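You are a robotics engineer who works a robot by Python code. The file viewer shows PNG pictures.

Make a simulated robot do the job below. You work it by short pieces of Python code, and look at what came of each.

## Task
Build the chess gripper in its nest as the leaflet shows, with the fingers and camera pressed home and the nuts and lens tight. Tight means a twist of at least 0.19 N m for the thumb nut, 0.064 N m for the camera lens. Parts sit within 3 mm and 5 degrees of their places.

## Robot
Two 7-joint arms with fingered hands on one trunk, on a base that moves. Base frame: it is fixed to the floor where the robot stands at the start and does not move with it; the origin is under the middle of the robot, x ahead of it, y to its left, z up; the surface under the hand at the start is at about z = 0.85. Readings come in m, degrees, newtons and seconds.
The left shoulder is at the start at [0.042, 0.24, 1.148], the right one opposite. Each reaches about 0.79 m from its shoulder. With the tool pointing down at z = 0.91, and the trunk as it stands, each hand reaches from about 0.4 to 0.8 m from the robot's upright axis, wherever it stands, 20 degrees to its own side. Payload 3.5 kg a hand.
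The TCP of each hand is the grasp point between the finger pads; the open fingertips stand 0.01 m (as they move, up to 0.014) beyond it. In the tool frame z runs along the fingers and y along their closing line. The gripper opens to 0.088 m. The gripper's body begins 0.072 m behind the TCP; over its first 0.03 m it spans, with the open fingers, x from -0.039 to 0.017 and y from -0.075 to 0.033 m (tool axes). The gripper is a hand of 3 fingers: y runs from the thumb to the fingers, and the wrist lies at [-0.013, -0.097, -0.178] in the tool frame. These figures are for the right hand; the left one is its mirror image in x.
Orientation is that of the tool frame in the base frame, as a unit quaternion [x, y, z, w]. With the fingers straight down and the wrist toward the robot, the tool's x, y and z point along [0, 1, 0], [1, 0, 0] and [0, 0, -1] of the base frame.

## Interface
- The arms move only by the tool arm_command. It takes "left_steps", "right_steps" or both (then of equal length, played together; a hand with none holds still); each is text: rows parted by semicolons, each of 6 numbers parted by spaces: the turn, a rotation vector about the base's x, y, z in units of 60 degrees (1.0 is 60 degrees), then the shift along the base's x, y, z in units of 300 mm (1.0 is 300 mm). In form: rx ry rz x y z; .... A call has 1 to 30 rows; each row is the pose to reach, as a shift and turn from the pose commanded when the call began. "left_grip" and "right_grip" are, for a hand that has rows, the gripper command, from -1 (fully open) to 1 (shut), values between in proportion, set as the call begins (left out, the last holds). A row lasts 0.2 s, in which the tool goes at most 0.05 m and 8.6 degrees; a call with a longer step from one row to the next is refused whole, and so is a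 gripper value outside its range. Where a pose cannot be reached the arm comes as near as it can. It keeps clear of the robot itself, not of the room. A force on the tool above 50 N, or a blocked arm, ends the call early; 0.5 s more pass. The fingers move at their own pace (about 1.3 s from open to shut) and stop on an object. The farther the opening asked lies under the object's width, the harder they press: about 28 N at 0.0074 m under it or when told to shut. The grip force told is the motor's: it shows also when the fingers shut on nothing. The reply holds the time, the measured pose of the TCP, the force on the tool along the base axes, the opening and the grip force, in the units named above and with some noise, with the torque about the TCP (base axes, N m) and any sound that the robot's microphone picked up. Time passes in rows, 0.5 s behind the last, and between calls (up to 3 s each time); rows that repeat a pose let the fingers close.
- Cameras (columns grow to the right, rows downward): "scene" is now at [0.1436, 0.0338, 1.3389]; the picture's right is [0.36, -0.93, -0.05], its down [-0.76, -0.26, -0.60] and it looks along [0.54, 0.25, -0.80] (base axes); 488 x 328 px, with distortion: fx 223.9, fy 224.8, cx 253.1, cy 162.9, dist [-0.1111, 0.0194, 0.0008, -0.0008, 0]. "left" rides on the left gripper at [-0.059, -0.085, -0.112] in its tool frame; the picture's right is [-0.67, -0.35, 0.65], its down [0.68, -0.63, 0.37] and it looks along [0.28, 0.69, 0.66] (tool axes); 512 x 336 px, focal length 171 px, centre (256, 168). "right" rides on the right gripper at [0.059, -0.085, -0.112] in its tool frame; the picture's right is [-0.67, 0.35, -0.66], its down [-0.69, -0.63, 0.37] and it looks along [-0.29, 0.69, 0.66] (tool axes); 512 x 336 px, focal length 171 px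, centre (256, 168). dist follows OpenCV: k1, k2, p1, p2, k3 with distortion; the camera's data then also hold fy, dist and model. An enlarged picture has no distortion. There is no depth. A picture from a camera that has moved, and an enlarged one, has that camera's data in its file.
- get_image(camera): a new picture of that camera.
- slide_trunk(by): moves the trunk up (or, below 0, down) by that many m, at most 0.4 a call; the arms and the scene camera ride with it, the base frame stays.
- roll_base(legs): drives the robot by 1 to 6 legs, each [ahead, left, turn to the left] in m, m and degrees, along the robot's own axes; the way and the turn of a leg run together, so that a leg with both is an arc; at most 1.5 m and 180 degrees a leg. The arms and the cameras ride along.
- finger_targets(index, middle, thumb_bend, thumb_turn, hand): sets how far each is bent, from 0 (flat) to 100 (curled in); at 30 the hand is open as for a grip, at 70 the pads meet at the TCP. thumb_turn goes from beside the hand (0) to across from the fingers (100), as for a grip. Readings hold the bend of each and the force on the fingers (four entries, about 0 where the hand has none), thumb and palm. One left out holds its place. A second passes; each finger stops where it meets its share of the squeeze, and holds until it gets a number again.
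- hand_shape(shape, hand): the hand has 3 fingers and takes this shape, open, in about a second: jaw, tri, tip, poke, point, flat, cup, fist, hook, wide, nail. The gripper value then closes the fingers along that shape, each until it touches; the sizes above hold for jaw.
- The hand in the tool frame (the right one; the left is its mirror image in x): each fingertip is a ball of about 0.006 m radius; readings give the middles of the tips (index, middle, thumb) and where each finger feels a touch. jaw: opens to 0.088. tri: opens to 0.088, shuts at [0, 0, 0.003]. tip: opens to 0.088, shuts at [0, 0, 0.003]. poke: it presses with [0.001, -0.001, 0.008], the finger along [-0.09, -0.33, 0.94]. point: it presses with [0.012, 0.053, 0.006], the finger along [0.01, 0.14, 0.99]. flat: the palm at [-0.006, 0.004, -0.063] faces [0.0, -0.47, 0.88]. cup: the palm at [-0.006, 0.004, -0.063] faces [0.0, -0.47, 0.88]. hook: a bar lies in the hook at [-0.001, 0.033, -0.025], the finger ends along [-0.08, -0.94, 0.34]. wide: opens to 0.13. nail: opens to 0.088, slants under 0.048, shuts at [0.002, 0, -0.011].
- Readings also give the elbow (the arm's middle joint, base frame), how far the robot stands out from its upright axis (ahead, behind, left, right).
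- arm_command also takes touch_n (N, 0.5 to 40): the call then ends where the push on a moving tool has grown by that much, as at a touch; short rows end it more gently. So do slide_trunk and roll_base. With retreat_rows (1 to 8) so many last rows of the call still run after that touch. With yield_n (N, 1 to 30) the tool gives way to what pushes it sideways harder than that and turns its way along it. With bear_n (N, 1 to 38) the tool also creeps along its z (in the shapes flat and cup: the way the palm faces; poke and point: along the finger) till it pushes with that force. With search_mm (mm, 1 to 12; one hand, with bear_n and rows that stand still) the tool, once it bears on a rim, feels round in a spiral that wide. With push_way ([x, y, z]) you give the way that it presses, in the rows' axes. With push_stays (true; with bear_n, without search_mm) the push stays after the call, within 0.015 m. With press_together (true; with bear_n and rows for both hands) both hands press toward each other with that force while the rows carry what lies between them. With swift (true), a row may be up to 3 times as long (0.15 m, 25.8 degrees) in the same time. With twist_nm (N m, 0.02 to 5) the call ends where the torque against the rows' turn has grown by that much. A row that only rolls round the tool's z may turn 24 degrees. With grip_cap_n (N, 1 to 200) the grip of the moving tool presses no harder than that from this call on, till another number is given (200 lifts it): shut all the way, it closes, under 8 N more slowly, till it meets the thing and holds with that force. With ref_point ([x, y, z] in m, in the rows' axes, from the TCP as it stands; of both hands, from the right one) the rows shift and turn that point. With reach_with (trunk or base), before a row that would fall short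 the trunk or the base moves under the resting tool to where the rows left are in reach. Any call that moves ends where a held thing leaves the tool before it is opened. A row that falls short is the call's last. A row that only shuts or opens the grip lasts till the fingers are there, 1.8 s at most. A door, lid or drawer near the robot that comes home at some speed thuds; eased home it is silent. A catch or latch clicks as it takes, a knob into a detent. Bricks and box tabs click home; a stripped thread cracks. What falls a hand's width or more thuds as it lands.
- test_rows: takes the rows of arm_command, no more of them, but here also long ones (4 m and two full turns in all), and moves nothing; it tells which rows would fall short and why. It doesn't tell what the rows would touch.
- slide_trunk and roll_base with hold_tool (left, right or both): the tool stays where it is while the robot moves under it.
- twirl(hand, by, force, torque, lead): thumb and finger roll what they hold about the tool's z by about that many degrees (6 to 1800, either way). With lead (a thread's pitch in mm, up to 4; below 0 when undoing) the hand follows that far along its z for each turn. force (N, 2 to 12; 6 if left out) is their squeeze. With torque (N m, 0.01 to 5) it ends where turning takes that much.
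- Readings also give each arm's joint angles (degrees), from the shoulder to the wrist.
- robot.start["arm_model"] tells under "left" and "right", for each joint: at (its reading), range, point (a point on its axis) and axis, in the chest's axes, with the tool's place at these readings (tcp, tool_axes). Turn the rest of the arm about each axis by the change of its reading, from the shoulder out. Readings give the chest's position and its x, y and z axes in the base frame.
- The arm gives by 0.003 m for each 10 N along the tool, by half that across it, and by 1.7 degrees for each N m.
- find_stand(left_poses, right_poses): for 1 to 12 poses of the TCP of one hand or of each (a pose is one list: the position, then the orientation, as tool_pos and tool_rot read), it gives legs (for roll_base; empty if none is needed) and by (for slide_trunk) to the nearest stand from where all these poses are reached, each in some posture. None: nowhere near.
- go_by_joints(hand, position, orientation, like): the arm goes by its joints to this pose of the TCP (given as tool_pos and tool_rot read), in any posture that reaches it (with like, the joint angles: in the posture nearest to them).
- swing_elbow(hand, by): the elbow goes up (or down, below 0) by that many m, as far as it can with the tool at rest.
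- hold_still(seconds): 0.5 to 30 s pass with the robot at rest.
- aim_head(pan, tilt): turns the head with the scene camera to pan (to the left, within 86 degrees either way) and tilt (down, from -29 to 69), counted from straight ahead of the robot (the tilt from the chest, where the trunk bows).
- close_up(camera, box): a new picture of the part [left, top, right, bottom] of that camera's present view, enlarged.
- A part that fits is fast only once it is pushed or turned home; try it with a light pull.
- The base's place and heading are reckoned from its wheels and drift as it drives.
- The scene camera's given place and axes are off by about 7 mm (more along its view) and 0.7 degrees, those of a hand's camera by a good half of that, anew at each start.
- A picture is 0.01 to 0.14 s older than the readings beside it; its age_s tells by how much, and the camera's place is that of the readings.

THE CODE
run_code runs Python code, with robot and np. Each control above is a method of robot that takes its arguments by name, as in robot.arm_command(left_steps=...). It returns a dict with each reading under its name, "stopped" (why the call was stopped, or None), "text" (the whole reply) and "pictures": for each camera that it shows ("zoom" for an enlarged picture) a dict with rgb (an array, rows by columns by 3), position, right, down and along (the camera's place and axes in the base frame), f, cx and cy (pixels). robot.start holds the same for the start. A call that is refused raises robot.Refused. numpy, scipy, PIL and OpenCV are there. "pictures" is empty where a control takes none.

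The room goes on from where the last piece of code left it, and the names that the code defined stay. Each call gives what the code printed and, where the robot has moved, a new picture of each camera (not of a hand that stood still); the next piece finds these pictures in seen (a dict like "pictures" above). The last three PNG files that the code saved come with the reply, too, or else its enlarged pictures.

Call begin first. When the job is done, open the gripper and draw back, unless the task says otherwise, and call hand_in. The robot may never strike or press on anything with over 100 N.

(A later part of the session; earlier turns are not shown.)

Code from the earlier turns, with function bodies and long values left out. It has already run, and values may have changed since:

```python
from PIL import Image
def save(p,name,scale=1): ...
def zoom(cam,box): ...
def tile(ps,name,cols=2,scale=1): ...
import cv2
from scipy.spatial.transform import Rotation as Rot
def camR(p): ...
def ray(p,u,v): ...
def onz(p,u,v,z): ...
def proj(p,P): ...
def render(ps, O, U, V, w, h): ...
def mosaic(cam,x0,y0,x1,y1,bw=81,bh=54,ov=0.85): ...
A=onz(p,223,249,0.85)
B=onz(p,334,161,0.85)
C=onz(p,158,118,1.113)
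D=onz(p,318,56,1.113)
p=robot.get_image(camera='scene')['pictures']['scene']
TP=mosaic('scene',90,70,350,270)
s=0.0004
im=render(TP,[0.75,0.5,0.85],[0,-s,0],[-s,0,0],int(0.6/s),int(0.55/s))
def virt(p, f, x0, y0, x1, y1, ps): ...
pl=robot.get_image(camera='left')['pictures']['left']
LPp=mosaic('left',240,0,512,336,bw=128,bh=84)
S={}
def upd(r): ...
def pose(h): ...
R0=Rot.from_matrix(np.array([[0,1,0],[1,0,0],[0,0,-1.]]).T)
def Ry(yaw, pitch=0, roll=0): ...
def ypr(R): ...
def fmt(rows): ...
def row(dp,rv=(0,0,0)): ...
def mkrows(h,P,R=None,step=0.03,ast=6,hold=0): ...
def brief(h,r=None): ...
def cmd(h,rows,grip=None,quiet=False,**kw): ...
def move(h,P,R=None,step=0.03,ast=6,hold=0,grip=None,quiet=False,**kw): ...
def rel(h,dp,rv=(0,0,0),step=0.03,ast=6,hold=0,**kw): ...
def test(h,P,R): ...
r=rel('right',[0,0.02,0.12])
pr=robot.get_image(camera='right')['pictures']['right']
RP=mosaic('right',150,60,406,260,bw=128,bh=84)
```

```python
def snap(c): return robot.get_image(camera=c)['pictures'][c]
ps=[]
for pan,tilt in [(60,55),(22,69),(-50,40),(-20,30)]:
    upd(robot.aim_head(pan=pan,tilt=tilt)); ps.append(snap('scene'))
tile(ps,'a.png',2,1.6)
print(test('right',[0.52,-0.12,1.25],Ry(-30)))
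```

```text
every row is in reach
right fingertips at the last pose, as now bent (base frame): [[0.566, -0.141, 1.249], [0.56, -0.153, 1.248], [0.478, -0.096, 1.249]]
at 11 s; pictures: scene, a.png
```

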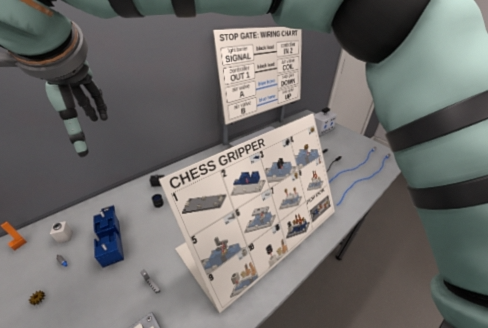

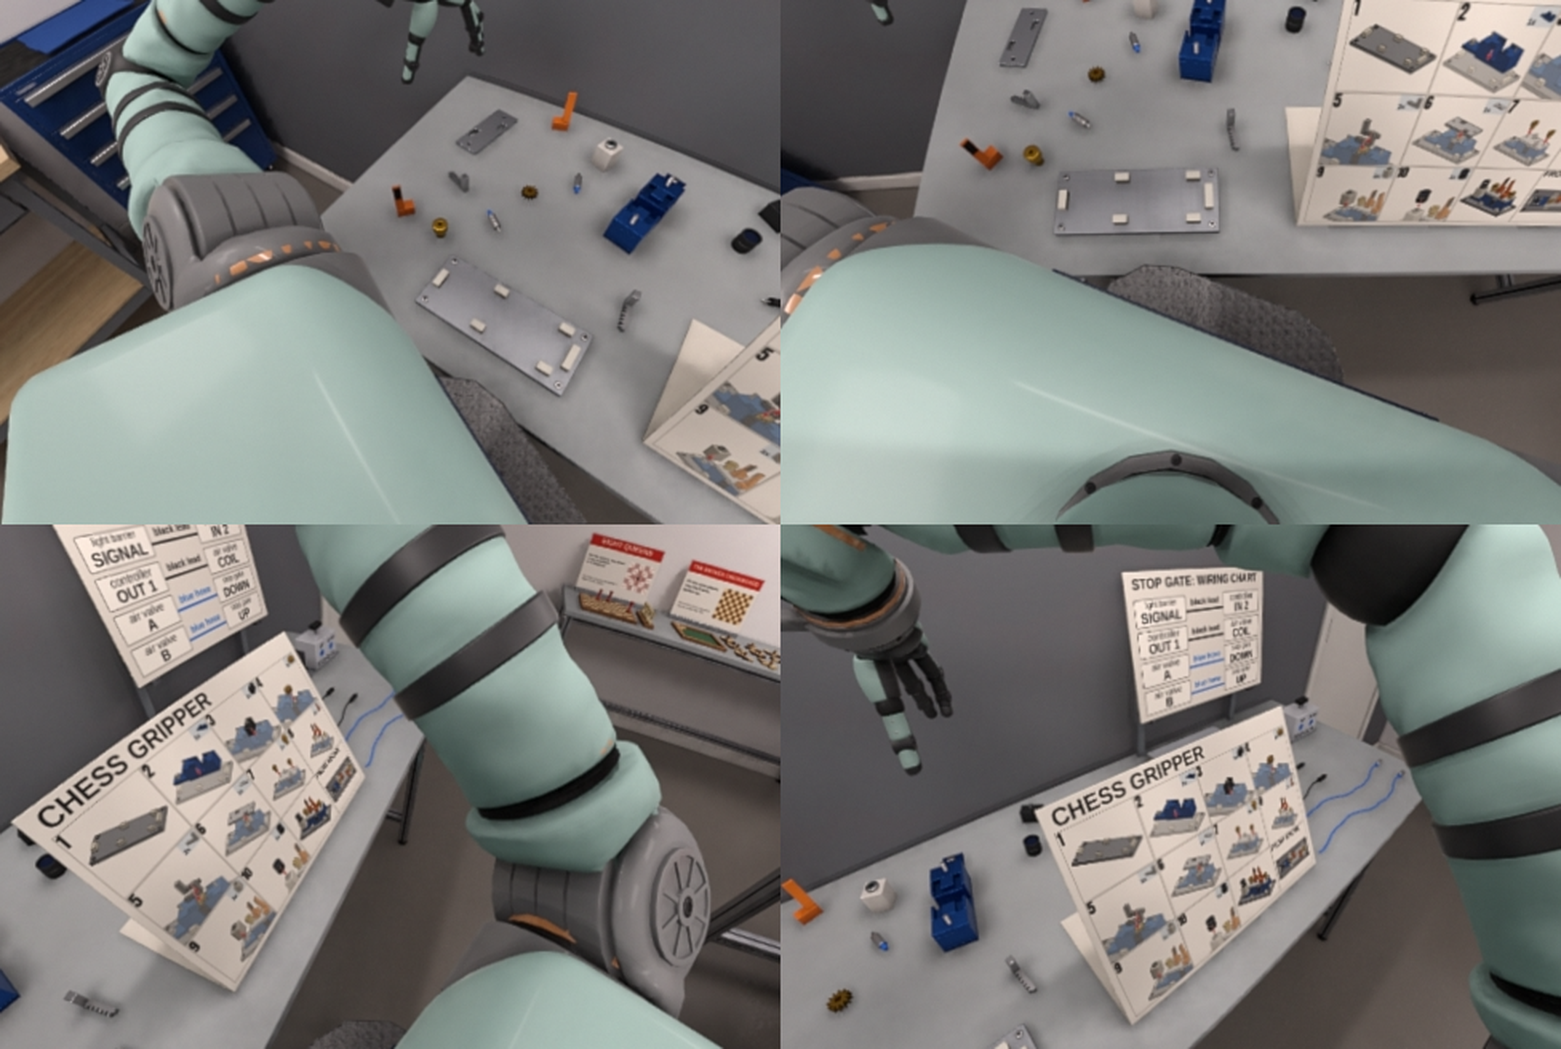

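```python
r=move('right',[0.56,-0.06,1.27],Ry(-30))
pr=snap('right')
RP=mosaic('right',0,0,384,336,bw=128,bh=84)
Image.fromarray(virt(pr,4,0,0,384,336,RP)).save('a.png')
```

```text
right p [ 0.5602 -0.062   1.2704] ypr [-29.8  -0.2   0.4] F [0.4, -0.5, -0.3] M [0.02, -0.01, -0.03] w 0.0872 gf 0.0 | stop: None
    ["right joints allow a turn about the tool's z of: [40.0, -50.0]"]
at 13 s; pictures: scene, right, a.png
```

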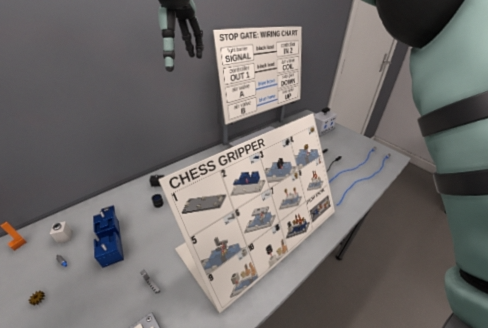

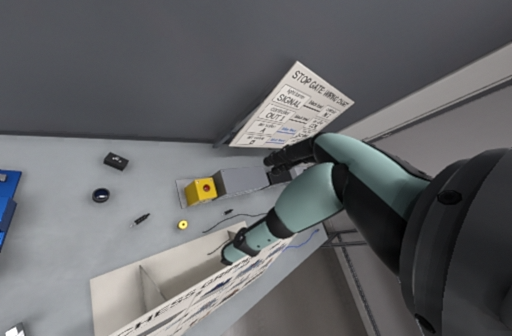

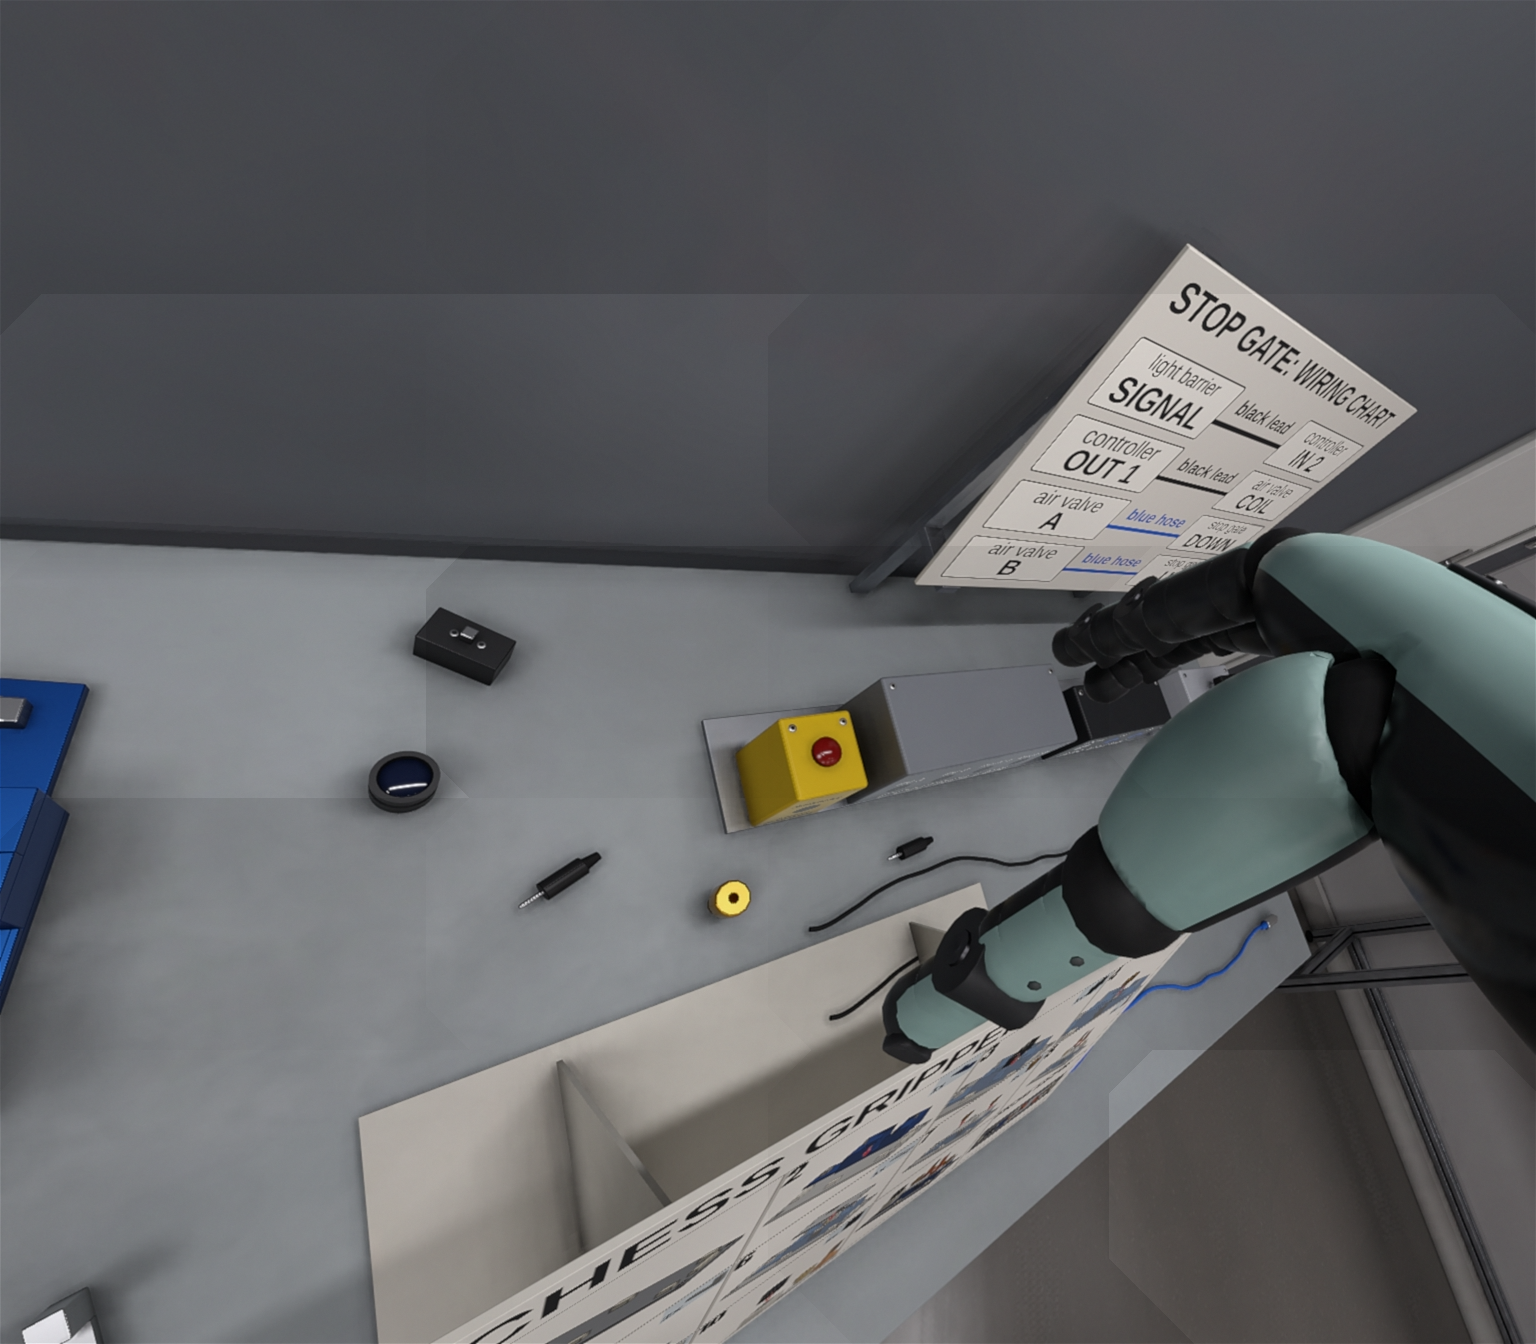

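```python
TH=np.radians(21.0)
def tf(P): P=np.asarray(P); return np.array([np.cos(TH)*P[0]+np.sin(TH)*P[1],-np.sin(TH)*P[0]+np.cos(TH)*P[1],P[2]]).round(3)
for n,(u,v,z) in dict(nut=(732,897,0.882),yb=(752,825,0.856),ybt=(797,800,0.93),plate=(727,832,0.85),plug=(560,880,0.855),foot1=(360,1118,0.85),foot2=(980,885,0.85),wall1=(300,552,0.85),wall2=(800,572,0.85),lens=(404,777,0.885),servo=(468,632,0.885),cable=(812,930,0.85)).items():
    P=onz(pr,u/4,v/4,z); print(n,P.round(3),tf(P))
print(tf(A),tf(B),tf(C),tf(D))
print(S['right_joint angles'],S['right_elbow'])
```

```text
nut [ 0.604 -0.137  0.882] [ 0.515 -0.345  0.882]
yb [ 0.662 -0.152  0.856] [ 0.564 -0.379  0.856]
ybt [ 0.664 -0.155  0.93 ] [ 0.564 -0.382  0.93 ]
plate [ 0.656 -0.137  0.85 ] [ 0.563 -0.363  0.85 ]
plug [ 0.61  -0.038  0.855] [ 0.556 -0.254  0.855]
foot1 [0.488 0.019 0.85 ] [ 0.462 -0.157  0.85 ]
foot2 [ 0.64  -0.376  0.85 ] [ 0.463 -0.58   0.85 ]
wall1 [0.786 0.14  0.85 ] [ 0.784 -0.151  0.85 ]
wall2 [ 0.907 -0.163  0.85 ] [ 0.788 -0.477  0.85 ]
lens [0.652 0.052 0.885] [ 0.627 -0.185  0.885]
servo [0.746 0.05  0.885] [ 0.714 -0.221  0.885]
cable [ 0.59  -0.213  0.85 ] [ 0.475 -0.41   0.85 ]
[ 0.283 -0.158  0.85 ] [ 0.283 -0.57   0.85 ] [ 0.437 -0.157  1.113] [ 0.433 -0.572  1.113]
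[142.3, 37.8, -101.1, 65.4, -115.9, 112.4, -137.3] [0.2851, -0.2385, 1.3872]
at 13 s; pictures: none, as the robot has not moved
```

```python
AM=robot.start['arm_model']
def chest(): return np.array(S['chest position'],float),np.array(S['chest axes'],float).T
def fk(h,q,ch=None):
    m=AM[h]; cp,cR=ch or chest()
    R=np.eye(3); t=np.zeros(3); pts=[]; axs=[]
    for i in range(7):
        a=np.array(m['axis'][i]); a=a/np.linalg.norm(a); p=np.array(m['point'][i])
        pts.append(R@p+t); axs.append(R@a)
        Ri=Rot.from_rotvec(a*np.radians(q[i]-m['at'][i])).as_matrix()
        t=R@(p-Ri@p)+t; R=R@Ri
    tcp=R@np.array(m['tcp'])+t; TR=R@np.array(m['tool_axes']).T
    return cp+cR@tcp, cR@TR, np.array(pts)@cR.T+cp, np.array(axs)@cR.T
def ik(h,P,R,q0,ch=None,it=60):
    q=np.array(q0,float); rg=np.array(AM[h]['range']); lo,hi=rg[:,0]+3,rg[:,1]-3
    for k in range(it):
        p,r,pts,axs=fk(h,q,ch)
        e=np.r_[P-p,0.2*(R*Rot.from_matrix(r).inv()).as_rotvec()]
        if np.linalg.norm(e)<3e-4: return q,True
        J=np.r_[np.cross(axs,p-pts).T,0.2*axs.T]
        dq=J.T@np.linalg.solve(J@J.T+1e-4*np.eye(6),e)
        fr=~(((q<=lo)&(dq<0))|((q>=hi)&(dq>0)))
        if not fr.all():
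            J=J*fr; dq=J.T@np.linalg.solve(J@J.T+1e-4*np.eye(6),e)
        dq=np.degrees(dq); dq*=min(1,20/np.abs(dq).max())
        q=np.clip(q+dq,lo,hi)
    return q,False
for h in('left','right'):
    p,r,pts,axs=fk(h,S[h+'_joint angles']); print(h,p,S[h+'_tool_pos']); print(pts.round(3)); print(((pts-p)@r).round(3)[4:],(axs@r).round(3)[4:])
r=move('right',[0.42,0.0,1.25],Ry(0))
print(S['chest position'])
```

```text
left [0.32180029 0.40338725 1.10100278] [0.3251, 0.4037, 1.0983]
[[ 0.051  0.174  1.143]
 [ 0.042  0.24   1.147]
 [ 0.022  0.328  1.143]
 [-0.     0.54   1.149]
 [ 0.08   0.517  1.197]
 [ 0.225  0.416  1.279]
 [ 0.258  0.416  1.235]]
[[ 0.114 -0.242 -0.097]
 [ 0.013 -0.097 -0.178]
 [ 0.013 -0.064 -0.134]] [[ 0.519 -0.747  0.417]
 [-0.401 -0.914  0.062]
 [ 0.    -0.602 -0.799]]
right [ 0.55784891 -0.06203     1.27259613] [0.5602, -0.062, 1.2704]
[[ 0.052 -0.172  1.143]
 [ 0.068 -0.229  1.175]
 [ 0.13  -0.24   1.24 ]
 [ 0.283 -0.238  1.388]
 [ 0.351 -0.18   1.422]
 [ 0.467 -0.026  1.45 ]
 [ 0.496 -0.042  1.406]]
[[-0.204 -0.121 -0.151]
 [-0.013 -0.097 -0.178]
 [-0.013 -0.064 -0.134]] [[ 0.983  0.125 -0.138]
 [ 0.636 -0.168  0.753]
 [ 0.     0.602  0.799]]
right p [0.4208 0.0018 1.2508] ypr [-0.2  0.4  0.1] F [0.1, 0.3, 0.1] M [-0.01, 0.05, 0.01] w 0.0872 gf 0.0 | stop: None
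    ["right joints allow a turn about the tool's z of: [100.0, -40.0]"]
[0.0142, 0.0012, 1.1482]
at 15 s; pictures: scene, right
```

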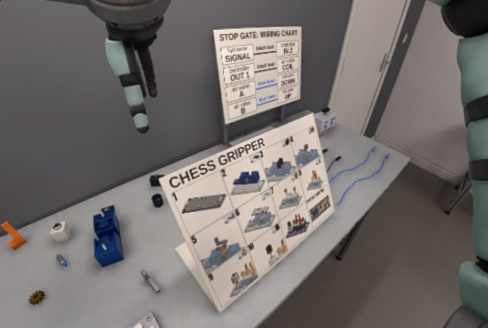

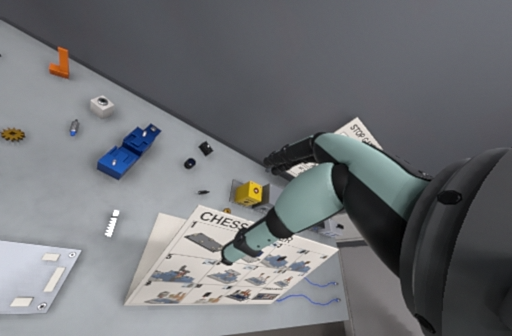

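```python
def qp(P,R): return [float(x) for x in list(P)+list(R.as_quat())]
def chinfo():
    cp,cR=chest(); print('chest',cp,'bow',np.degrees(np.arcsin(-cR[2,0])).round(1),S['trunk travel left (down, up)'],S['robot x, y, heading'],S['stands out'])
for n,P,y in [('nest',[0.268,0.188,0.9],21),('housing',[0.58,0.2,0.88],-80),('servo',[0.746,0.05,0.87],-11),('servo',[0.746,0.05,0.87],-101),('nut2',[0.604,-0.137,0.875],-69),('fA',[0.612,0.434,0.9],-45),('cover',[0.49,0.51,0.86],-77)]:
    print(n,y,robot.find_stand(left_poses=[qp(P,Ry(y))])['text'])
chinfo()
upd(robot.slide_trunk(by=0.08)); chinfo(); brief('left'); brief('right')
```

```text
nest 21 legs: []
by: 0.1
housing -80 legs: [[0.075, 0.0, 0.0]]
by: 0.0
servo -11 legs: [[0.15, -0.15, 0.0]]
by: 0.0
servo -101 legs: [[0.075, -0.075, 0.0], [0.0, 0.0, -60.0]]
by: 0.0
nut2 -69 legs: [[0.075, -0.075, 0.0], [0.0, 0.0, -15.0]]
by: 0.0
fA -45 legs: [[0.075, 0.0, 0.0], [0.0, 0.0, -15.0]]
by: 0.0
cover -77 legs: [[0.0, 0.15, 0.0], [0.0, 0.0, -15.0]]
by: 0.0
chest [0.0142 0.0012 1.1482] bow 8.2 [-0.225, 0.23] [-0.0002, 0.0018, -0.3] [0.484, 0.23, 0.608, 0.345]
chest [-0.0099  0.0023  1.2301] bow 3.5 [-0.305, 0.15] [-0.0003, 0.0018, -0.3] [0.486, 0.23, 0.609, 0.342]
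left p [0.3242 0.4048 1.1769] ypr [-0.  -0.1 -0.1] F [-0.3, 0.4, 1.3] M [-0.01, 0.0, 0.04] w 0.0875 gf 0.0 | stop: None
right p [0.4217 0.0023 1.329 ] ypr [-0.3 -0.1 -0.2] F [-1.1, 0.0, 0.9] M [-0.02, -0.05, 0.01] w 0.0872 gf 0.1 | stop: None
at 16 s; pictures: scene, right, left
```

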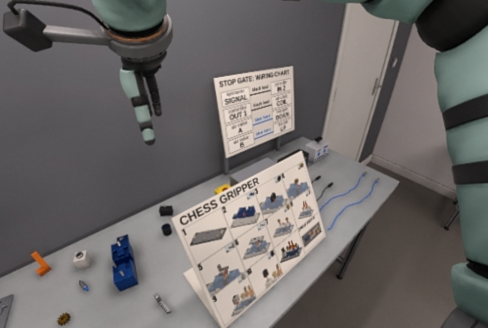

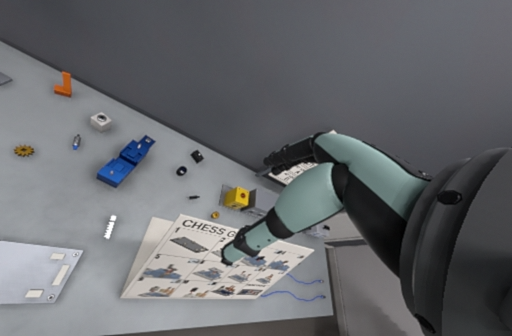

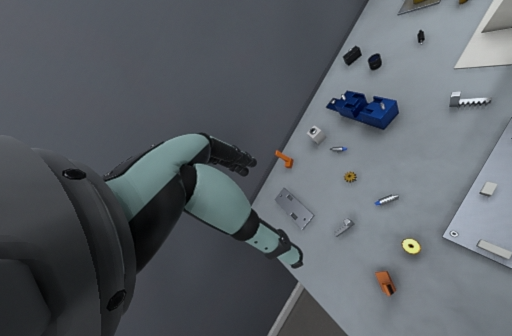

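```python
upd(robot.aim_head(pan=22,tilt=50))
print(test('left',[0.40,0.36,1.12],Ry(-90)))
r=move('left',[0.40,0.36,1.12],Ry(-90))
print(S['left_joint angles'],S['left_elbow'])
save(snap('left'),'a.png',2.5)
```

```text
every row is in reach
left fingertips at the last pose, as now bent (base frame): [[0.394, 0.309, 1.12], [0.408, 0.308, 1.119], [0.399, 0.408, 1.121]]
left p [0.4018 0.3604 1.1212] ypr [-90.2   0.2   0.1] F [-0.2, -0.1, -0.1] M [0.03, 0.01, 0.01] w 0.0875 gf 0.0 | stop: None
    ["left joints allow a turn about the tool's z of: [0.0, -150.0]"]
[34.4, 75.2, -7.4, 96.4, 157.2, -120.3, -20.1] [0.1528, 0.5119, 1.1894]
at 22 s; pictures: scene, left, a.png
```

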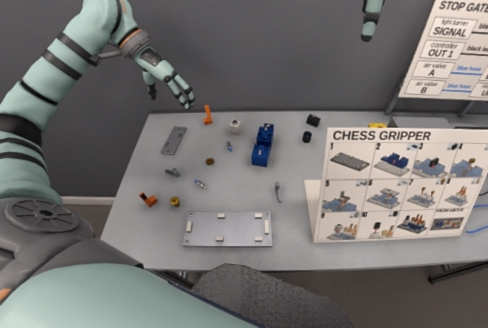

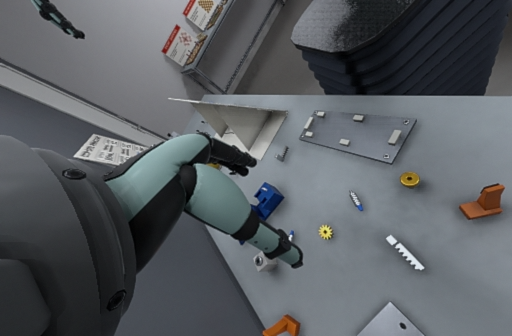

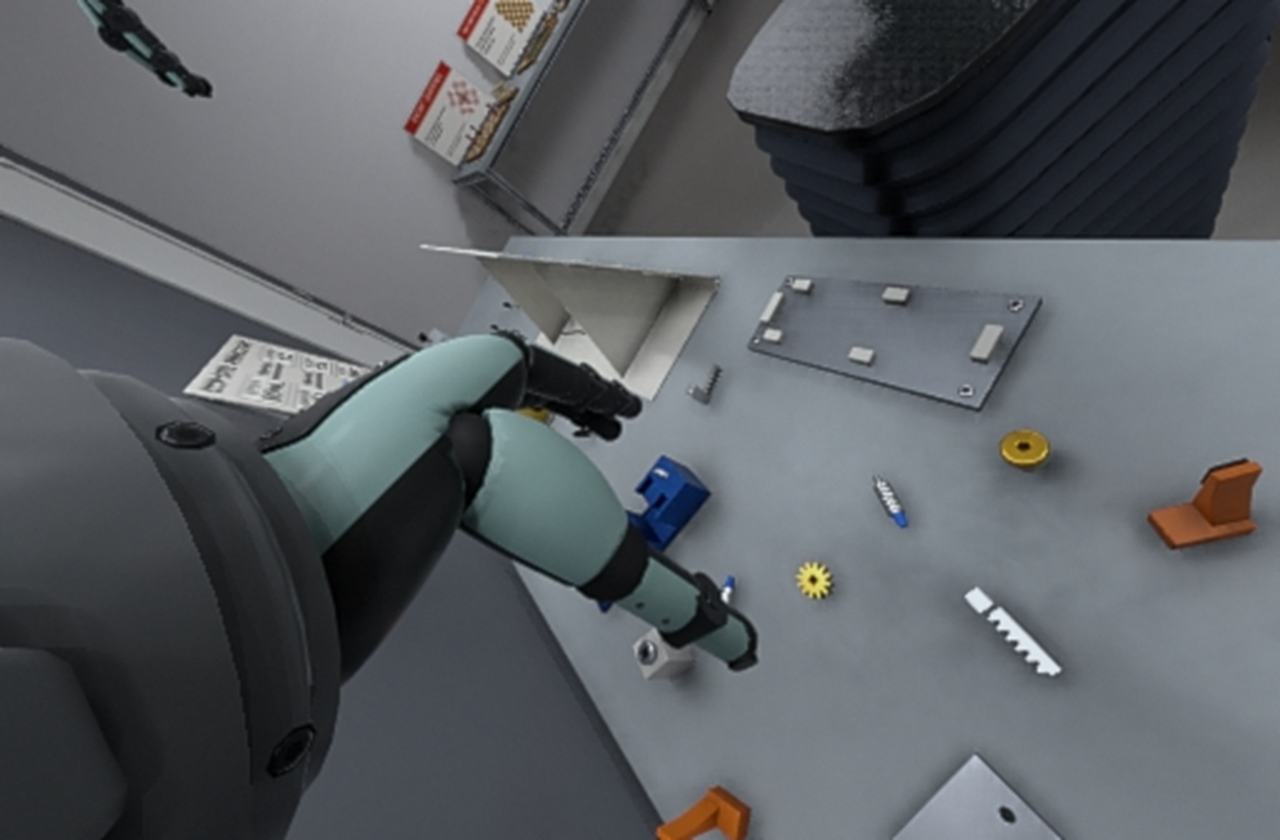

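```python
def tri(obs):
    A_=np.zeros((3,3)); b=np.zeros(3); rs=[]
    for p,u,v in obs:
        d=ray(p,u,v); M=np.eye(3)-np.outer(d,d); A_+=M; b+=M@p['position']; rs.append((M,p['position']))
    X=np.linalg.solve(A_,b); return X,[round(float(np.linalg.norm(M@(X-o))),4) for M,o in rs]
ps_=seen['scene']; pl=seen['left']
z1=zoom('scene',[160,230,360,328]); z2=zoom('left',[270,0,512,160])
tile([z1,z2],'a.png',2,1.8)
for u,v in [(292,40),(338,52),(300,46)]:
    print([ (z,onz(pl,u,v,z).round(3)[:2]) for z in (0.8,0.85,0.9,0.95)])
for u,v in [(224,263),(245,266),(342,312)]:
    print([ (z,onz(ps_,u,v,z).round(3)[:2]) for z in (0.8,0.85,0.9,0.95)])
print(tf(onz(pl,400,95,0.85)),tf(onz(pl,250,95,0.85)))
```

```text
[(0.8, array([ 0.035, -0.457])), (0.85, array([ 0.07 , -0.353])), (0.9, array([ 0.106, -0.248])), (0.95, array([ 0.141, -0.144]))]
[(0.8, array([ 0.042, -0.124])), (0.85, array([ 0.077, -0.058])), (0.9, array([0.111, 0.007])), (0.95, array([0.146, 0.073]))]
[(0.8, array([ 0.053, -0.359])), (0.85, array([ 0.086, -0.266])), (0.9, array([ 0.12 , -0.173])), (0.95, array([ 0.153, -0.08 ]))]
[(0.8, array([0.192, 0.169])), (0.85, array([0.185, 0.158])), (0.9, array([0.177, 0.147])), (0.95, array([0.17 , 0.136]))]
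[(0.8, array([0.206, 0.114])), (0.85, array([0.198, 0.107])), (0.9, array([0.189, 0.101])), (0.95, array([0.181, 0.094]))]
[(0.8, array([ 0.189, -0.151])), (0.85, array([ 0.182, -0.136])), (0.9, array([ 0.175, -0.121])), (0.95, array([ 0.168, -0.107]))]
[0.198 0.14  0.85 ] [ 0.209 -0.438  0.85 ]
at 22 s; pictures: a.png
```

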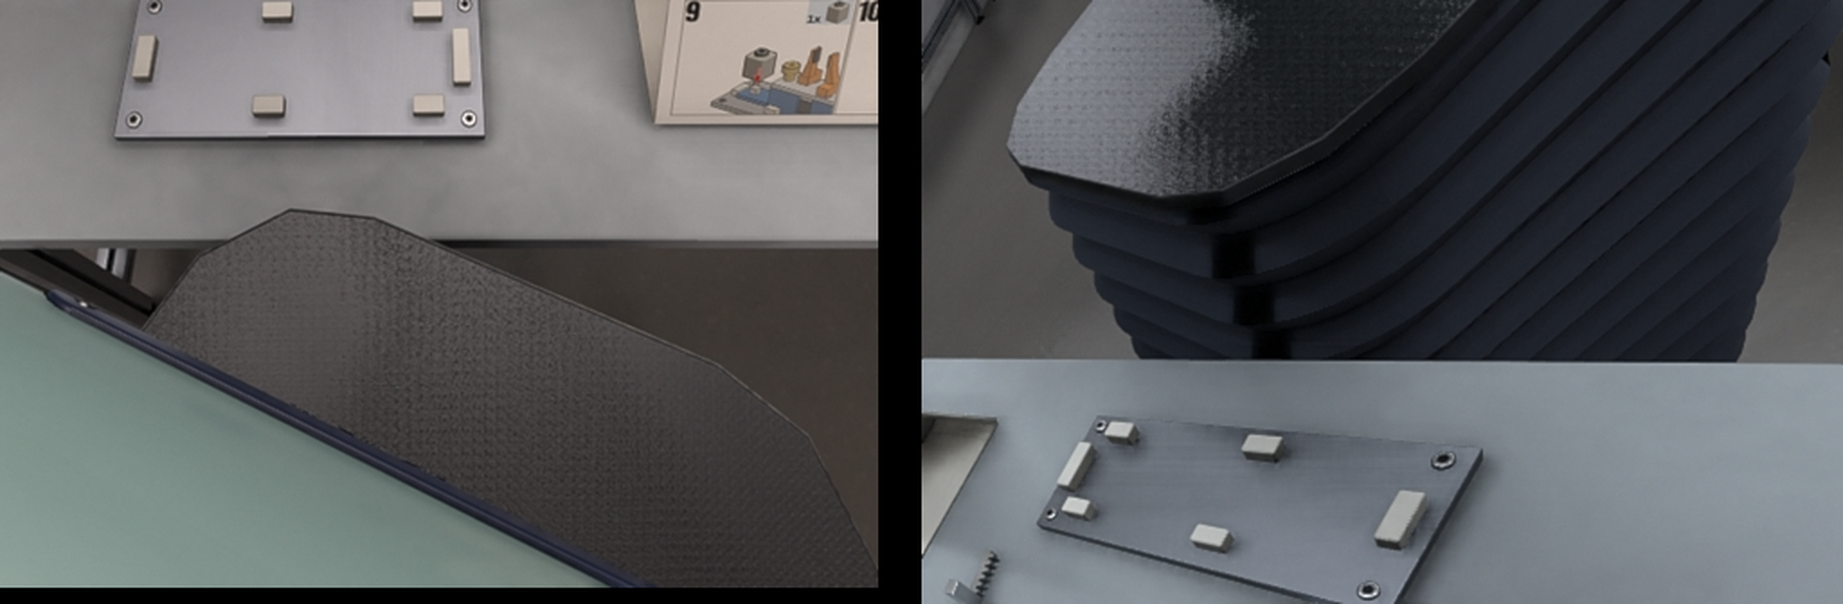

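```python
ps=[]
for pan,tilt in [(86,45),(-86,45)]:
    upd(robot.aim_head(pan=pan,tilt=tilt)); ps.append(snap('scene'))
upd(robot.aim_head(pan=22,tilt=50))
print(test('left',[0.25,0.42,1.15],Ry(-90,30,-40)))
tile(ps,'a.png',2,1.6)
```

```text
left hand would fall short: row 1, 2, 3, 4, 5 (row 1: joint 5 at its end (1 is at the shoulder); short by 0.017 m and 5.0 degrees; another posture of the arm reaches the last pose; with reach_with the robot looks for a place from which the rows are in reach)
left fingertips at the last pose, as now bent (base frame): [[0.242, 0.376, 1.176], [0.252, 0.37, 1.168], [0.247, 0.461, 1.125]]
at 29 s; pictures: scene, a.png
```

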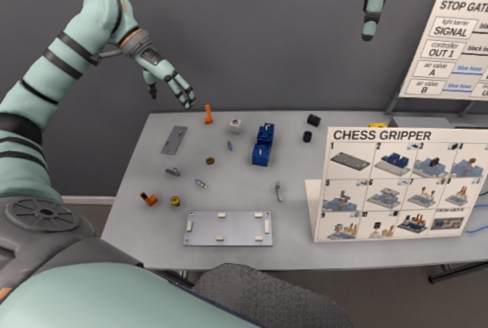

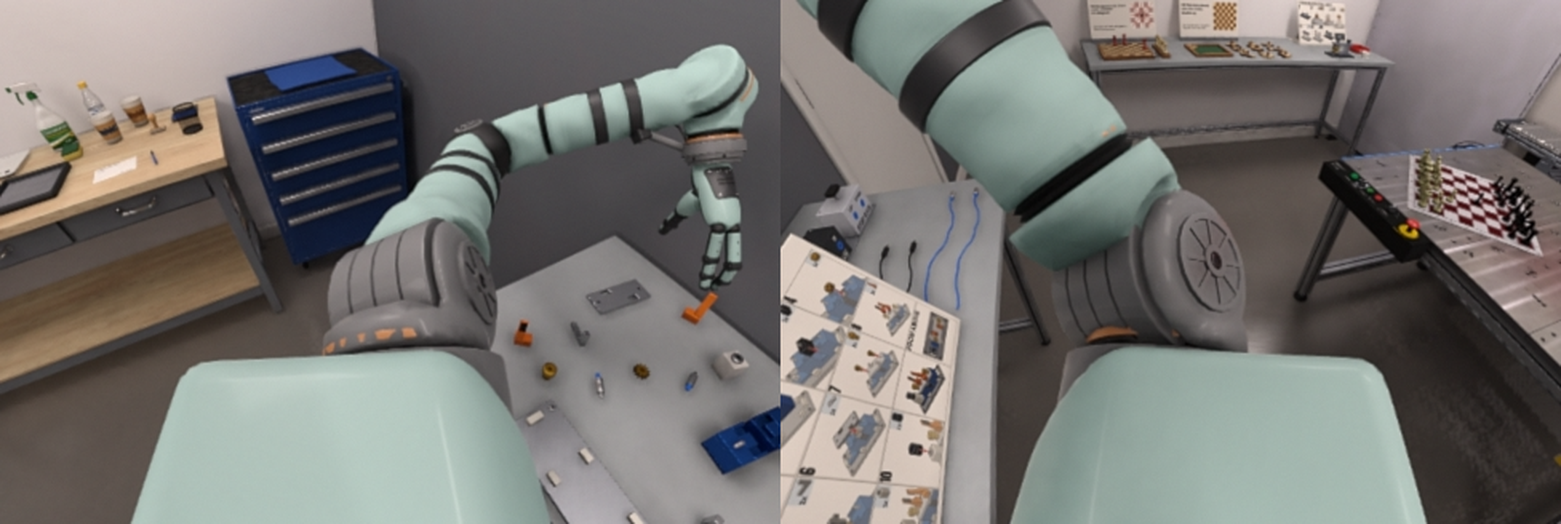

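```python
for u,v in [(338,112),(400,170),(485,245)]:
    print([ (z,tf(onz(ps[1],u,v,z))[:2]) for z in (0.7,0.8,0.9)])
print('leg',tf(onz(ps[1],324,186,0)))
```

```text
[(0.7, array([-0.934, -1.1  ])), (0.8, array([-0.809, -0.964])), (0.9, array([-0.683, -0.827]))]
[(0.7, array([-0.97 , -0.562])), (0.8, array([-0.84 , -0.499])), (0.9, array([-0.709, -0.435]))]
[(0.7, array([-1.049, -0.113])), (0.8, array([-0.908, -0.11 ])), (0.9, array([-0.767, -0.107]))]
leg [-1.015 -1.032  0.   ]
at 29 s; pictures: none, as the robot has not moved
```

```python
r=move('left',[0.42,0.36,1.12],Ry(-30))
r=upd(robot.roll_base(legs=[[-0.16,0,0]])); chinfo(); brief('left',r); brief('right')
upd(robot.aim_head(pan=18,tilt=50))
for P,R in [([0.268,0.188,0.92],Ry(21)),([0.268,0.188,0.92],Ry(-69)),([0.30,0.22,1.0],Ry(0))]:
    print(test('left',P,R))
```

```text
left p [0.4169 0.3577 1.1203] ypr [-30.   -0.3  -0.1] F [-0.1, 0.1, 0.7] M [-0.03, 0.01, 0.0] w 0.0875 gf 0.1 | stop: None
    ["left joints allow a turn about the tool's z of: [70.0, -90.0]"]
chest [-0.174   0.0015  1.2347] bow 3.3 [-0.309, 0.145] [-0.1633, 0.0006, 0.4] [0.483, 0.247, 0.606, 0.343]
left p [0.253  0.359  1.1219] ypr [-29.9  -0.2   0.1] F [-0.3, 0.3, -0.6] M [-0.02, 0.01, -0.02] w 0.0875 gf 0.1 | stop: None
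right p [0.2565 0.0029 1.3306] ypr [-0.2  0.1 -0.1] F [0.1, 0.3, -0.6] M [-0.01, 0.02, 0.01] w 0.0872 gf 0.0 | stop: None
every row is in reach
left fingertips at the last pose, as now bent (base frame): [[0.315, 0.201, 0.918], [0.311, 0.215, 0.917], [0.221, 0.171, 0.919]]
every row is in reach
left fingertips at the last pose, as now bent (base frame): [[0.28, 0.141, 0.918], [0.294, 0.145, 0.917], [0.249, 0.235, 0.919]]
every row is in reach
left fingertips at the last pose, as now bent (base frame): [[0.348, 0.216, 0.998], [0.349, 0.23, 0.997], [0.249, 0.22, 0.999]]
at 35 s; pictures: scene, right, left
```

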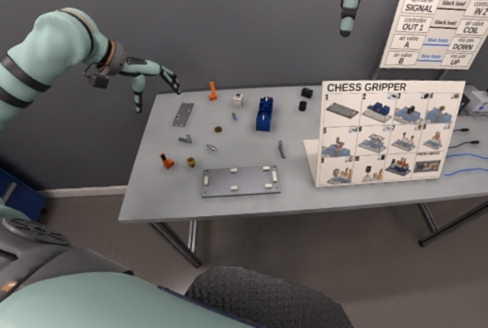

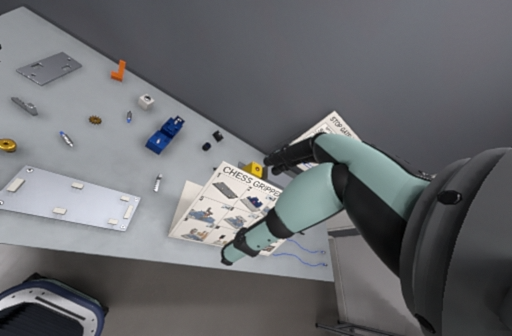

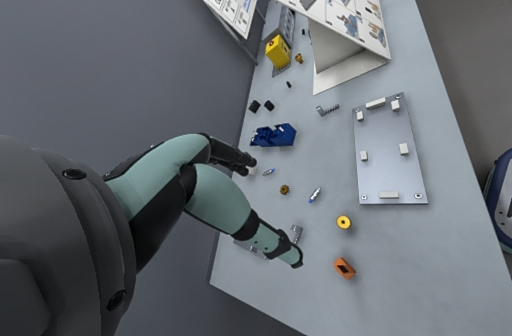

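```python
CUR={}
def look(cam,P,k=6,full=None):
    full=full or snap(cam)
    H,W=full['rgb'].shape[:2]
    if (np.asarray(P)-full['position'])@full['along']<0.02: return None
    u,v=proj(full,P); bw,bh=W/k,H/k
    if not(2<u<W-2 and 2<v<H-2): return None
    x0=min(max(u-bw/2,0),W-bw); y0=min(max(v-bh/2,0),H-bh)
    z=zoom(cam,[x0,y0,x0+bw,y0+bh]); z['cam']=cam; return z
def rect(p,P,half=0.008,res=0.00005,yaw=0):
    n=int(round(2*half/res))+1; c,s=np.cos(np.radians(yaw)),np.sin(np.radians(yaw))
    U=np.array([s,-c,0])*res; V=np.array([-c,-s,0])*res
    O=np.asarray(P)-(U+V)*(n-1)/2
    return render(p if isinstance(p,list) else [p],O,U,V,n,n),(O,U,V)
cam0=np.array([0.145,0.034])
SC=np.array([[*(cam0+(np.array([0.75-j*0.0004,0.5-i*0.0004])-cam0)*0.98),0.86] for i,j in [(497,1208),(993,1010),(1064,1190),(567,1388)]])
print(SC)
r=move('left',[0.30,0.22,1.0],Ry(0))
f=snap('left')
zs=[look('left',P,full=f) for P in SC]
print([None if z is None else (z['f'],z['cx'],z['cy']) for z in zs])
tile([rect(z,P,0.015,0.0001)[0] for z,P in zip(zs,SC) if z],'a.png',4)
```

```text
[[0.264364 0.295856 0.86    ]
 [0.34198  0.101424 0.86    ]
 [0.27142  0.073592 0.86    ]
 [0.193804 0.268416 0.86    ]]
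left p [0.3011 0.222  1.    ] ypr [ 0.   0.1 -0.2] F [-0.1, 0.0, 0.0] M [-0.02, -0.02, 0.0] w 0.0878 gf 0.1 | stop: None
    ["left joints allow a turn about the tool's z of: [150.0, -50.0]"]
[(1028.3, 6.1, -487.8), (1027.5, -440.1, 291.5), (1027.5, -901.7, 187.8), None]
at 37 s; pictures: scene, left, a.png
```

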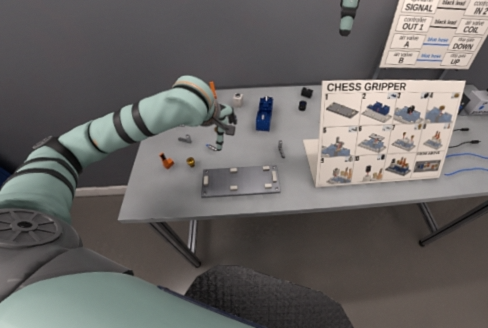

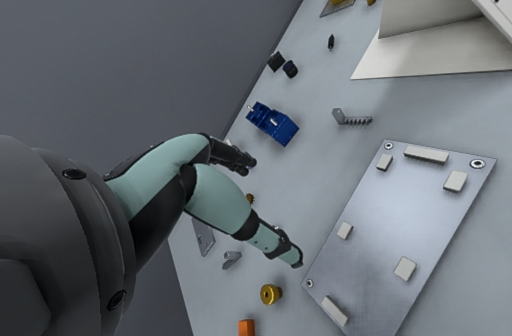

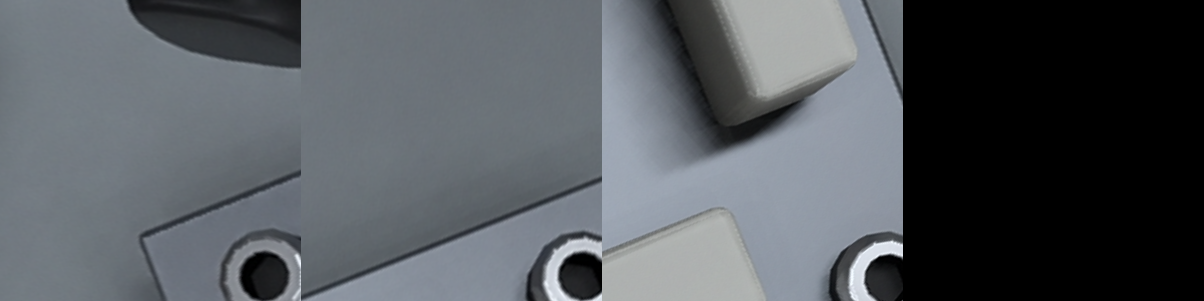

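```python
from scipy import ndimage as ndi
from scipy.optimize import least_squares
SC=SC+np.array([-0.0125,-0.0125,0])
def find_hole(z,P,rad=0.0024,half=0.012,res=0.00008,dbg=None):
    im,(O,U,V)=rect(z,P,half,res)
    g=im.astype(np.float32).mean(2); valid=im.sum(2)>0
    rp=rad/res; n=int(rp*1.7); yy,xx=np.mgrid[-n:n+1,-n:n+1]; rr=np.hypot(xx,yy)
    k=np.where(rr<rp*0.9,-1.0/(rr<rp*0.9).sum(),0)+np.where((rr>rp*1.1)&(rr<rp*1.5),1.0/((rr>rp*1.1)&(rr<rp*1.5)).sum(),0)
    lg=np.log(g+15)
    sc=cv2.filter2D(lg,-1,k.astype(np.float32)); sc[~ndi.binary_erosion(valid,iterations=n)]=-9
    j,i=np.unravel_index(sc.argmax(),sc.shape); c=np.array([i,j],float)
    if sc.max()<0.4: return None
    for it in range(2):
        th=np.linspace(0,2*np.pi,48,endpoint=False); rs=np.linspace(0.7*rp,1.35*rp,60)
        X=c[0]+np.cos(th)[:,None]*rs; Y=c[1]+np.sin(th)[:,None]*rs
        pr_=ndi.map_coordinates(ndi.gaussian_filter(g,1),[Y,X],order=1)
        gr=np.gradient(np.sqrt(pr_),axis=1); ii=gr.argmax(1); e=np.c_[X[np.arange(48),ii],Y[np.arange(48),ii]]
        s=least_squares(lambda x:np.hypot(e[:,0]-x[0],e[:,1]-x[1])-x[2],[c[0],c[1],rp],loss='soft_l1',f_scale=0.7); c=s.x[:2]
    if dbg is not None:
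        d=im.copy(); cv2.circle(d,(int(round(c[0])),int(round(c[1]))),int(s.x[2]),(255,0,0),1); dbg.append(d[max(0,j-70):j+70,max(0,i-70):i+70])
    Q=O+U*c[0]+V*c[1]
    return Q,s.x[2]*res,np.median(np.abs(s.fun))*res
OBS=[]
def obs_screws(cam,dbg=None,store=OBS):
    f=snap(cam); out=[]
    for k,P in enumerate(SC):
        z=look(cam,P,full=f)
        if z is None: continue
        d=find_hole(z,P,dbg=dbg)
        if d is None: continue
        Q,rad,e=d
        if not(0.0019<rad<0.003) or e>0.00015: continue
        o=dict(cam=cam,k=k,p={a:z[a] for a in z if a!='rgb'},uv=proj(z,Q),Q=Q,t=S['time_s']); store.append(o); out.append((k,Q.round(4)[:2].tolist(),round(rad*1e3,2)))
    print(cam,out)
dbg=[]
obs_screws('left',dbg)
for P,R in [([0.26,0.16,0.98],Ry(21)),([0.24,0.22,1.05],Ry(40)),([0.30,0.16,0.97],Ry(-30)),([0.27,0.22,1.0],Ry(-69)),([0.25,0.25,1.08],Ry(-40,-20)),([0.25,0.2,1.0],Ry(-20,25)),([0.25,0.22,1.0],Ry(0,0,25)),([0.25,0.2,1.02],Ry(0,0,-25))]:
    t=test('left',P,R)
    if not t.startswith('every'): print(t); continue
    move('left',P,R,hold=2); obs_screws('left',dbg)
tile(dbg,'a.png',8)
```

```text
left [(1, [0.3243, 0.091], np.float64(1.91))]
left p [0.2567 0.1585 0.9812] ypr [21.  -0.1  0.5] F [-0.3, 0.5, -0.2] M [-0.03, -0.04, 0.0] w 0.0878 gf 0.1 | stop: None
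    ["left joints allow a turn about the tool's z of: [340.0, -10.0]"]
left [(2, [0.2595, 0.0599], np.float64(2.4))]
left p [0.2413 0.22   1.0501] ypr [40.1 -0.1 -0. ] F [-0.3, 0.3, 0.5] M [-0.02, -0.01, -0.01] w 0.0878 gf 0.1 | stop: None
    ["left joints allow a turn about the tool's z of: [180.0, 0.0]"]
left [(2, [0.261, 0.0581], np.float64(2.43))]
left p [0.3017 0.1582 0.9689] ypr [-29.8   0.2   0. ] F [-0.6, 0.0, 0.6] M [0.01, 0.0, 0.01] w 0.0878 gf 0.0 | stop: None
    ["left joints allow a turn about the tool's z of: [280.0, -70.0]"]
left []
left p [0.269  0.2216 1.0006] ypr [-69.    0.2  -0. ] F [-0.2, 0.5, -0.2] M [-0.05, -0.02, 0.0] w 0.0878 gf 0.1 | stop: None
    ["left joints allow a turn about the tool's z of: [90.0, -110.0]"]
left []
left p [0.2488 0.251  1.0788] ypr [-40.3 -20.   -0.3] F [-0.3, -1.1, 0.4] M [-0.01, -0.02, -0.02] w 0.0878 gf 0.0 | stop: None
    ["left joints allow a turn about the tool's z of: [60.0, -130.0]"]
left [(3, [0.1798, 0.2582], np.float64(2.4))]
left p [0.2517 0.1986 0.9993] ypr [-19.8  24.9  -0.3] F [-0.2, 0.4, -0.2] M [-0.02, 0.02, -0.02] w 0.0878 gf 0.1 | stop: None
    ["left joints allow a turn about the tool's z of: [40.0, -100.0]"]
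left []
left p [0.2496 0.2217 1.0014] ypr [-0.2 -0.1 25. ] F [0.1, 0.6, -0.3] M [0.0, 0.0, -0.02] w 0.0878 gf 0.0 | stop: None
    ["left joints allow a turn about the tool's z of: [160.0, 0.0]"]
left []
left p [0.2495 0.1979 1.0208] ypr [ -0.1  -0.1 -25. ] F [0.0, -0.4, 1.1] M [0.01, 0.02, -0.01] w 0.0878 gf 0.0 | stop: None
    ["left joints allow a turn about the tool's z of: [140.0, -50.0]"]
left []
at 54 s; pictures: scene, left, a.png
```

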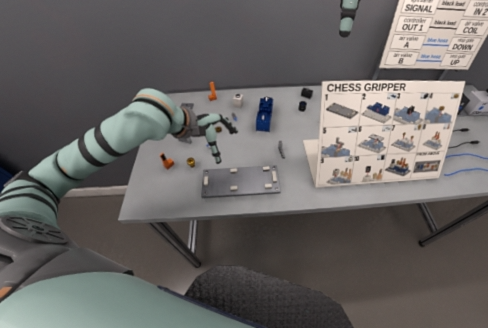

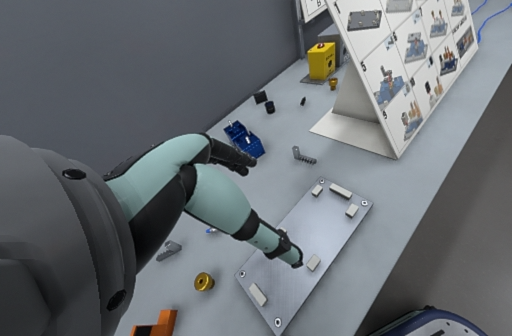

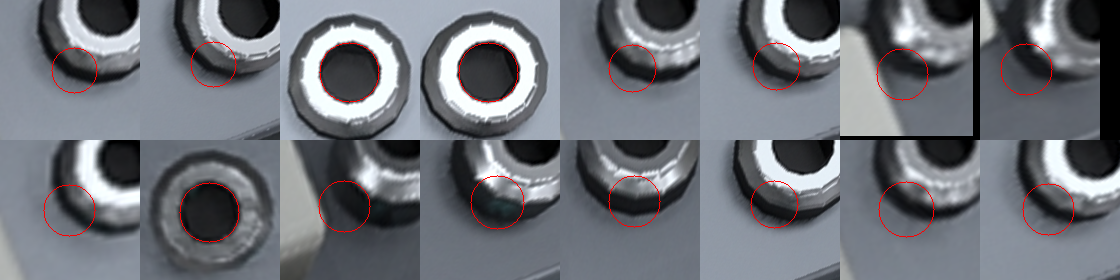

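```python
def find_hole(z,P,rad=0.0024,half=0.016,res=0.00008,dbg=None):
    im,(O,U,V)=rect(z,P,half,res)
    g=im.astype(np.float32).mean(2); valid=ndi.binary_fill_holes(im.sum(2)>0)
    rp=rad/res; n=int(rp*1.6); yy,xx=np.mgrid[-n:n+1,-n:n+1]; rr=np.hypot(xx,yy)
    k=np.where(rr<rp*0.9,-1.0/(rr<rp*0.9).sum(),0)+np.where((rr>rp*1.1)&(rr<rp*1.5),1.0/((rr>rp*1.1)&(rr<rp*1.5)).sum(),0)
    lg=np.log(g+15)
    sc=cv2.filter2D(lg,-1,k.astype(np.float32)); sc[ndi.distance_transform_edt(np.pad(valid,1))[1:-1,1:-1]<n]=-9
    j,i=np.unravel_index(sc.argmax(),sc.shape); c=np.array([i,j],float)
    if sc.max()<0.4: return None
    for it in range(2):
        th=np.linspace(0,2*np.pi,48,endpoint=False); rs=np.linspace(0.7*rp,1.35*rp,60)
        X=c[0]+np.cos(th)[:,None]*rs; Y=c[1]+np.sin(th)[:,None]*rs
        pr_=ndi.map_coordinates(ndi.gaussian_filter(g,1),[Y,X],order=1)
        gr=np.gradient(np.sqrt(pr_),axis=1); ii=gr.argmax(1); e=np.c_[X[np.arange(48),ii],Y[np.arange(48),ii]]
        s=least_squares(lambda x:np.hypot(e[:,0]-x[0],e[:,1]-x[1])-x[2],[c[0],c[1],rp],loss='soft_l1',f_scale=0.7); c=s.x[:2]
    if dbg is not None:
        d=im.copy(); cv2.circle(d,(int(round(c[0])),int(round(c[1]))),int(s.x[2]),(255,0,0),1); dbg.append(d[max(0,j-70):j+70,max(0,i-70):i+70])
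    Q=O+U*c[0]+V*c[1]
    return Q,s.x[2]*res,np.median(np.abs(s.fun))*res
OBS=[]
def obs_screws(cam,dbg=None,store=None):
    store=OBS if store is None else store
    f=snap(cam); out=[]
    for k,P in enumerate(SC):
        z=look(cam,P,full=f)
        if z is None: continue
        d=find_hole(z,P,dbg=dbg)
        if d is None: continue
        Q,rad,e=d
        if not(0.0021<rad<0.0027) or e>0.00015: continue
        o=dict(cam=cam,k=k,p=z,uv=proj(z,Q),Q=Q,t=S['time_s']); store.append(o); out.append((k,Q.round(4)[:2].tolist(),round(float(rad)*1e3,2)))
    print(cam,out)
dbg=[]
obs_screws('left',dbg)
for P,R in [([0.30,0.22,1.0],Ry(0)),([0.26,0.16,0.98],Ry(21)),([0.24,0.22,1.05],Ry(35)),([0.25,0.22,1.0],Ry(0,0,25)),([0.30,0.16,0.97],Ry(-30)),([0.27,0.22,1.0],Ry(-69)),([0.25,0.25,1.08],Ry(-40,-20)),([0.25,0.2,1.0],Ry(-20,25)),([0.27,0.18,0.92],Ry(21)),([0.27,0.22,0.94],Ry(-10)),([0.27,0.18,0.94],Ry(-60))]:
    t=test('left',P,R)
    if not t.startswith('every'): print(t); continue
    move('left',P,R,hold=2,quiet=True); obs_screws('left',dbg)
brief('left')
tile(dbg,'a.png',10)
```

```text
left [(0, [0.253, 0.2825], 2.33), (1, [0.33, 0.0859], 2.21), (2, [0.259, 0.0578], 2.27), (3, [0.1819, 0.2548], 2.38)]
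left [(0, [0.2523, 0.2831], 2.36), (1, [0.3294, 0.0874], 2.34), (2, [0.2587, 0.0592], 2.41)]
left [(1, [0.3309, 0.0882], 2.33), (2, [0.2603, 0.0602], 2.42), (3, [0.1828, 0.2561], 2.32)]
left [(0, [0.2521, 0.2831], 2.26), (1, [0.33, 0.0874], 2.35), (2, [0.2591, 0.0591], 2.43), (3, [0.1813, 0.2553], 2.33)]
left [(0, [0.2517, 0.2843], 2.31), (1, [0.3298, 0.0896], 2.34), (2, [0.2597, 0.0611], 2.43), (3, [0.1813, 0.2565], 2.38)]
left [(1, [0.3281, 0.0896], 2.28), (2, [0.2574, 0.0613], 2.37)]
left [(0, [0.2523, 0.2854], 2.4), (2, [0.2583, 0.0614], 2.16), (3, [0.1809, 0.2573], 2.44)]
left [(0, [0.2501, 0.2853], 2.28), (2, [0.2564, 0.062], 2.17), (3, [0.1793, 0.2574], 2.4)]
left [(0, [0.2546, 0.2844], 2.41), (1, [0.3312, 0.0876], 2.24), (2, [0.2606, 0.0593], 2.34)]
left [(0, [0.2543, 0.284], 2.28), (1, [0.3315, 0.089], 2.39), (2, [0.2608, 0.061], 2.47), (3, [0.1836, 0.2569], 2.37)]
left [(0, [0.2533, 0.2849], 2.38), (1, [0.3307, 0.089], 2.31), (2, [0.2601, 0.0606], 2.38), (3, [0.1824, 0.2571], 2.44)]
left [(1, [0.328, 0.0906], 2.16), (2, [0.2578, 0.0627], 2.22), (3, [0.1812, 0.2576], 2.47)]
left p [0.2702 0.1803 0.9416] ypr [-60.1  -0.1   0.1] F [0.2, 0.0, -0.1] M [-0.01, -0.01, -0.02] w 0.0878 gf 0.1 | stop: None
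at 77 s; pictures: scene, left, a.png
```

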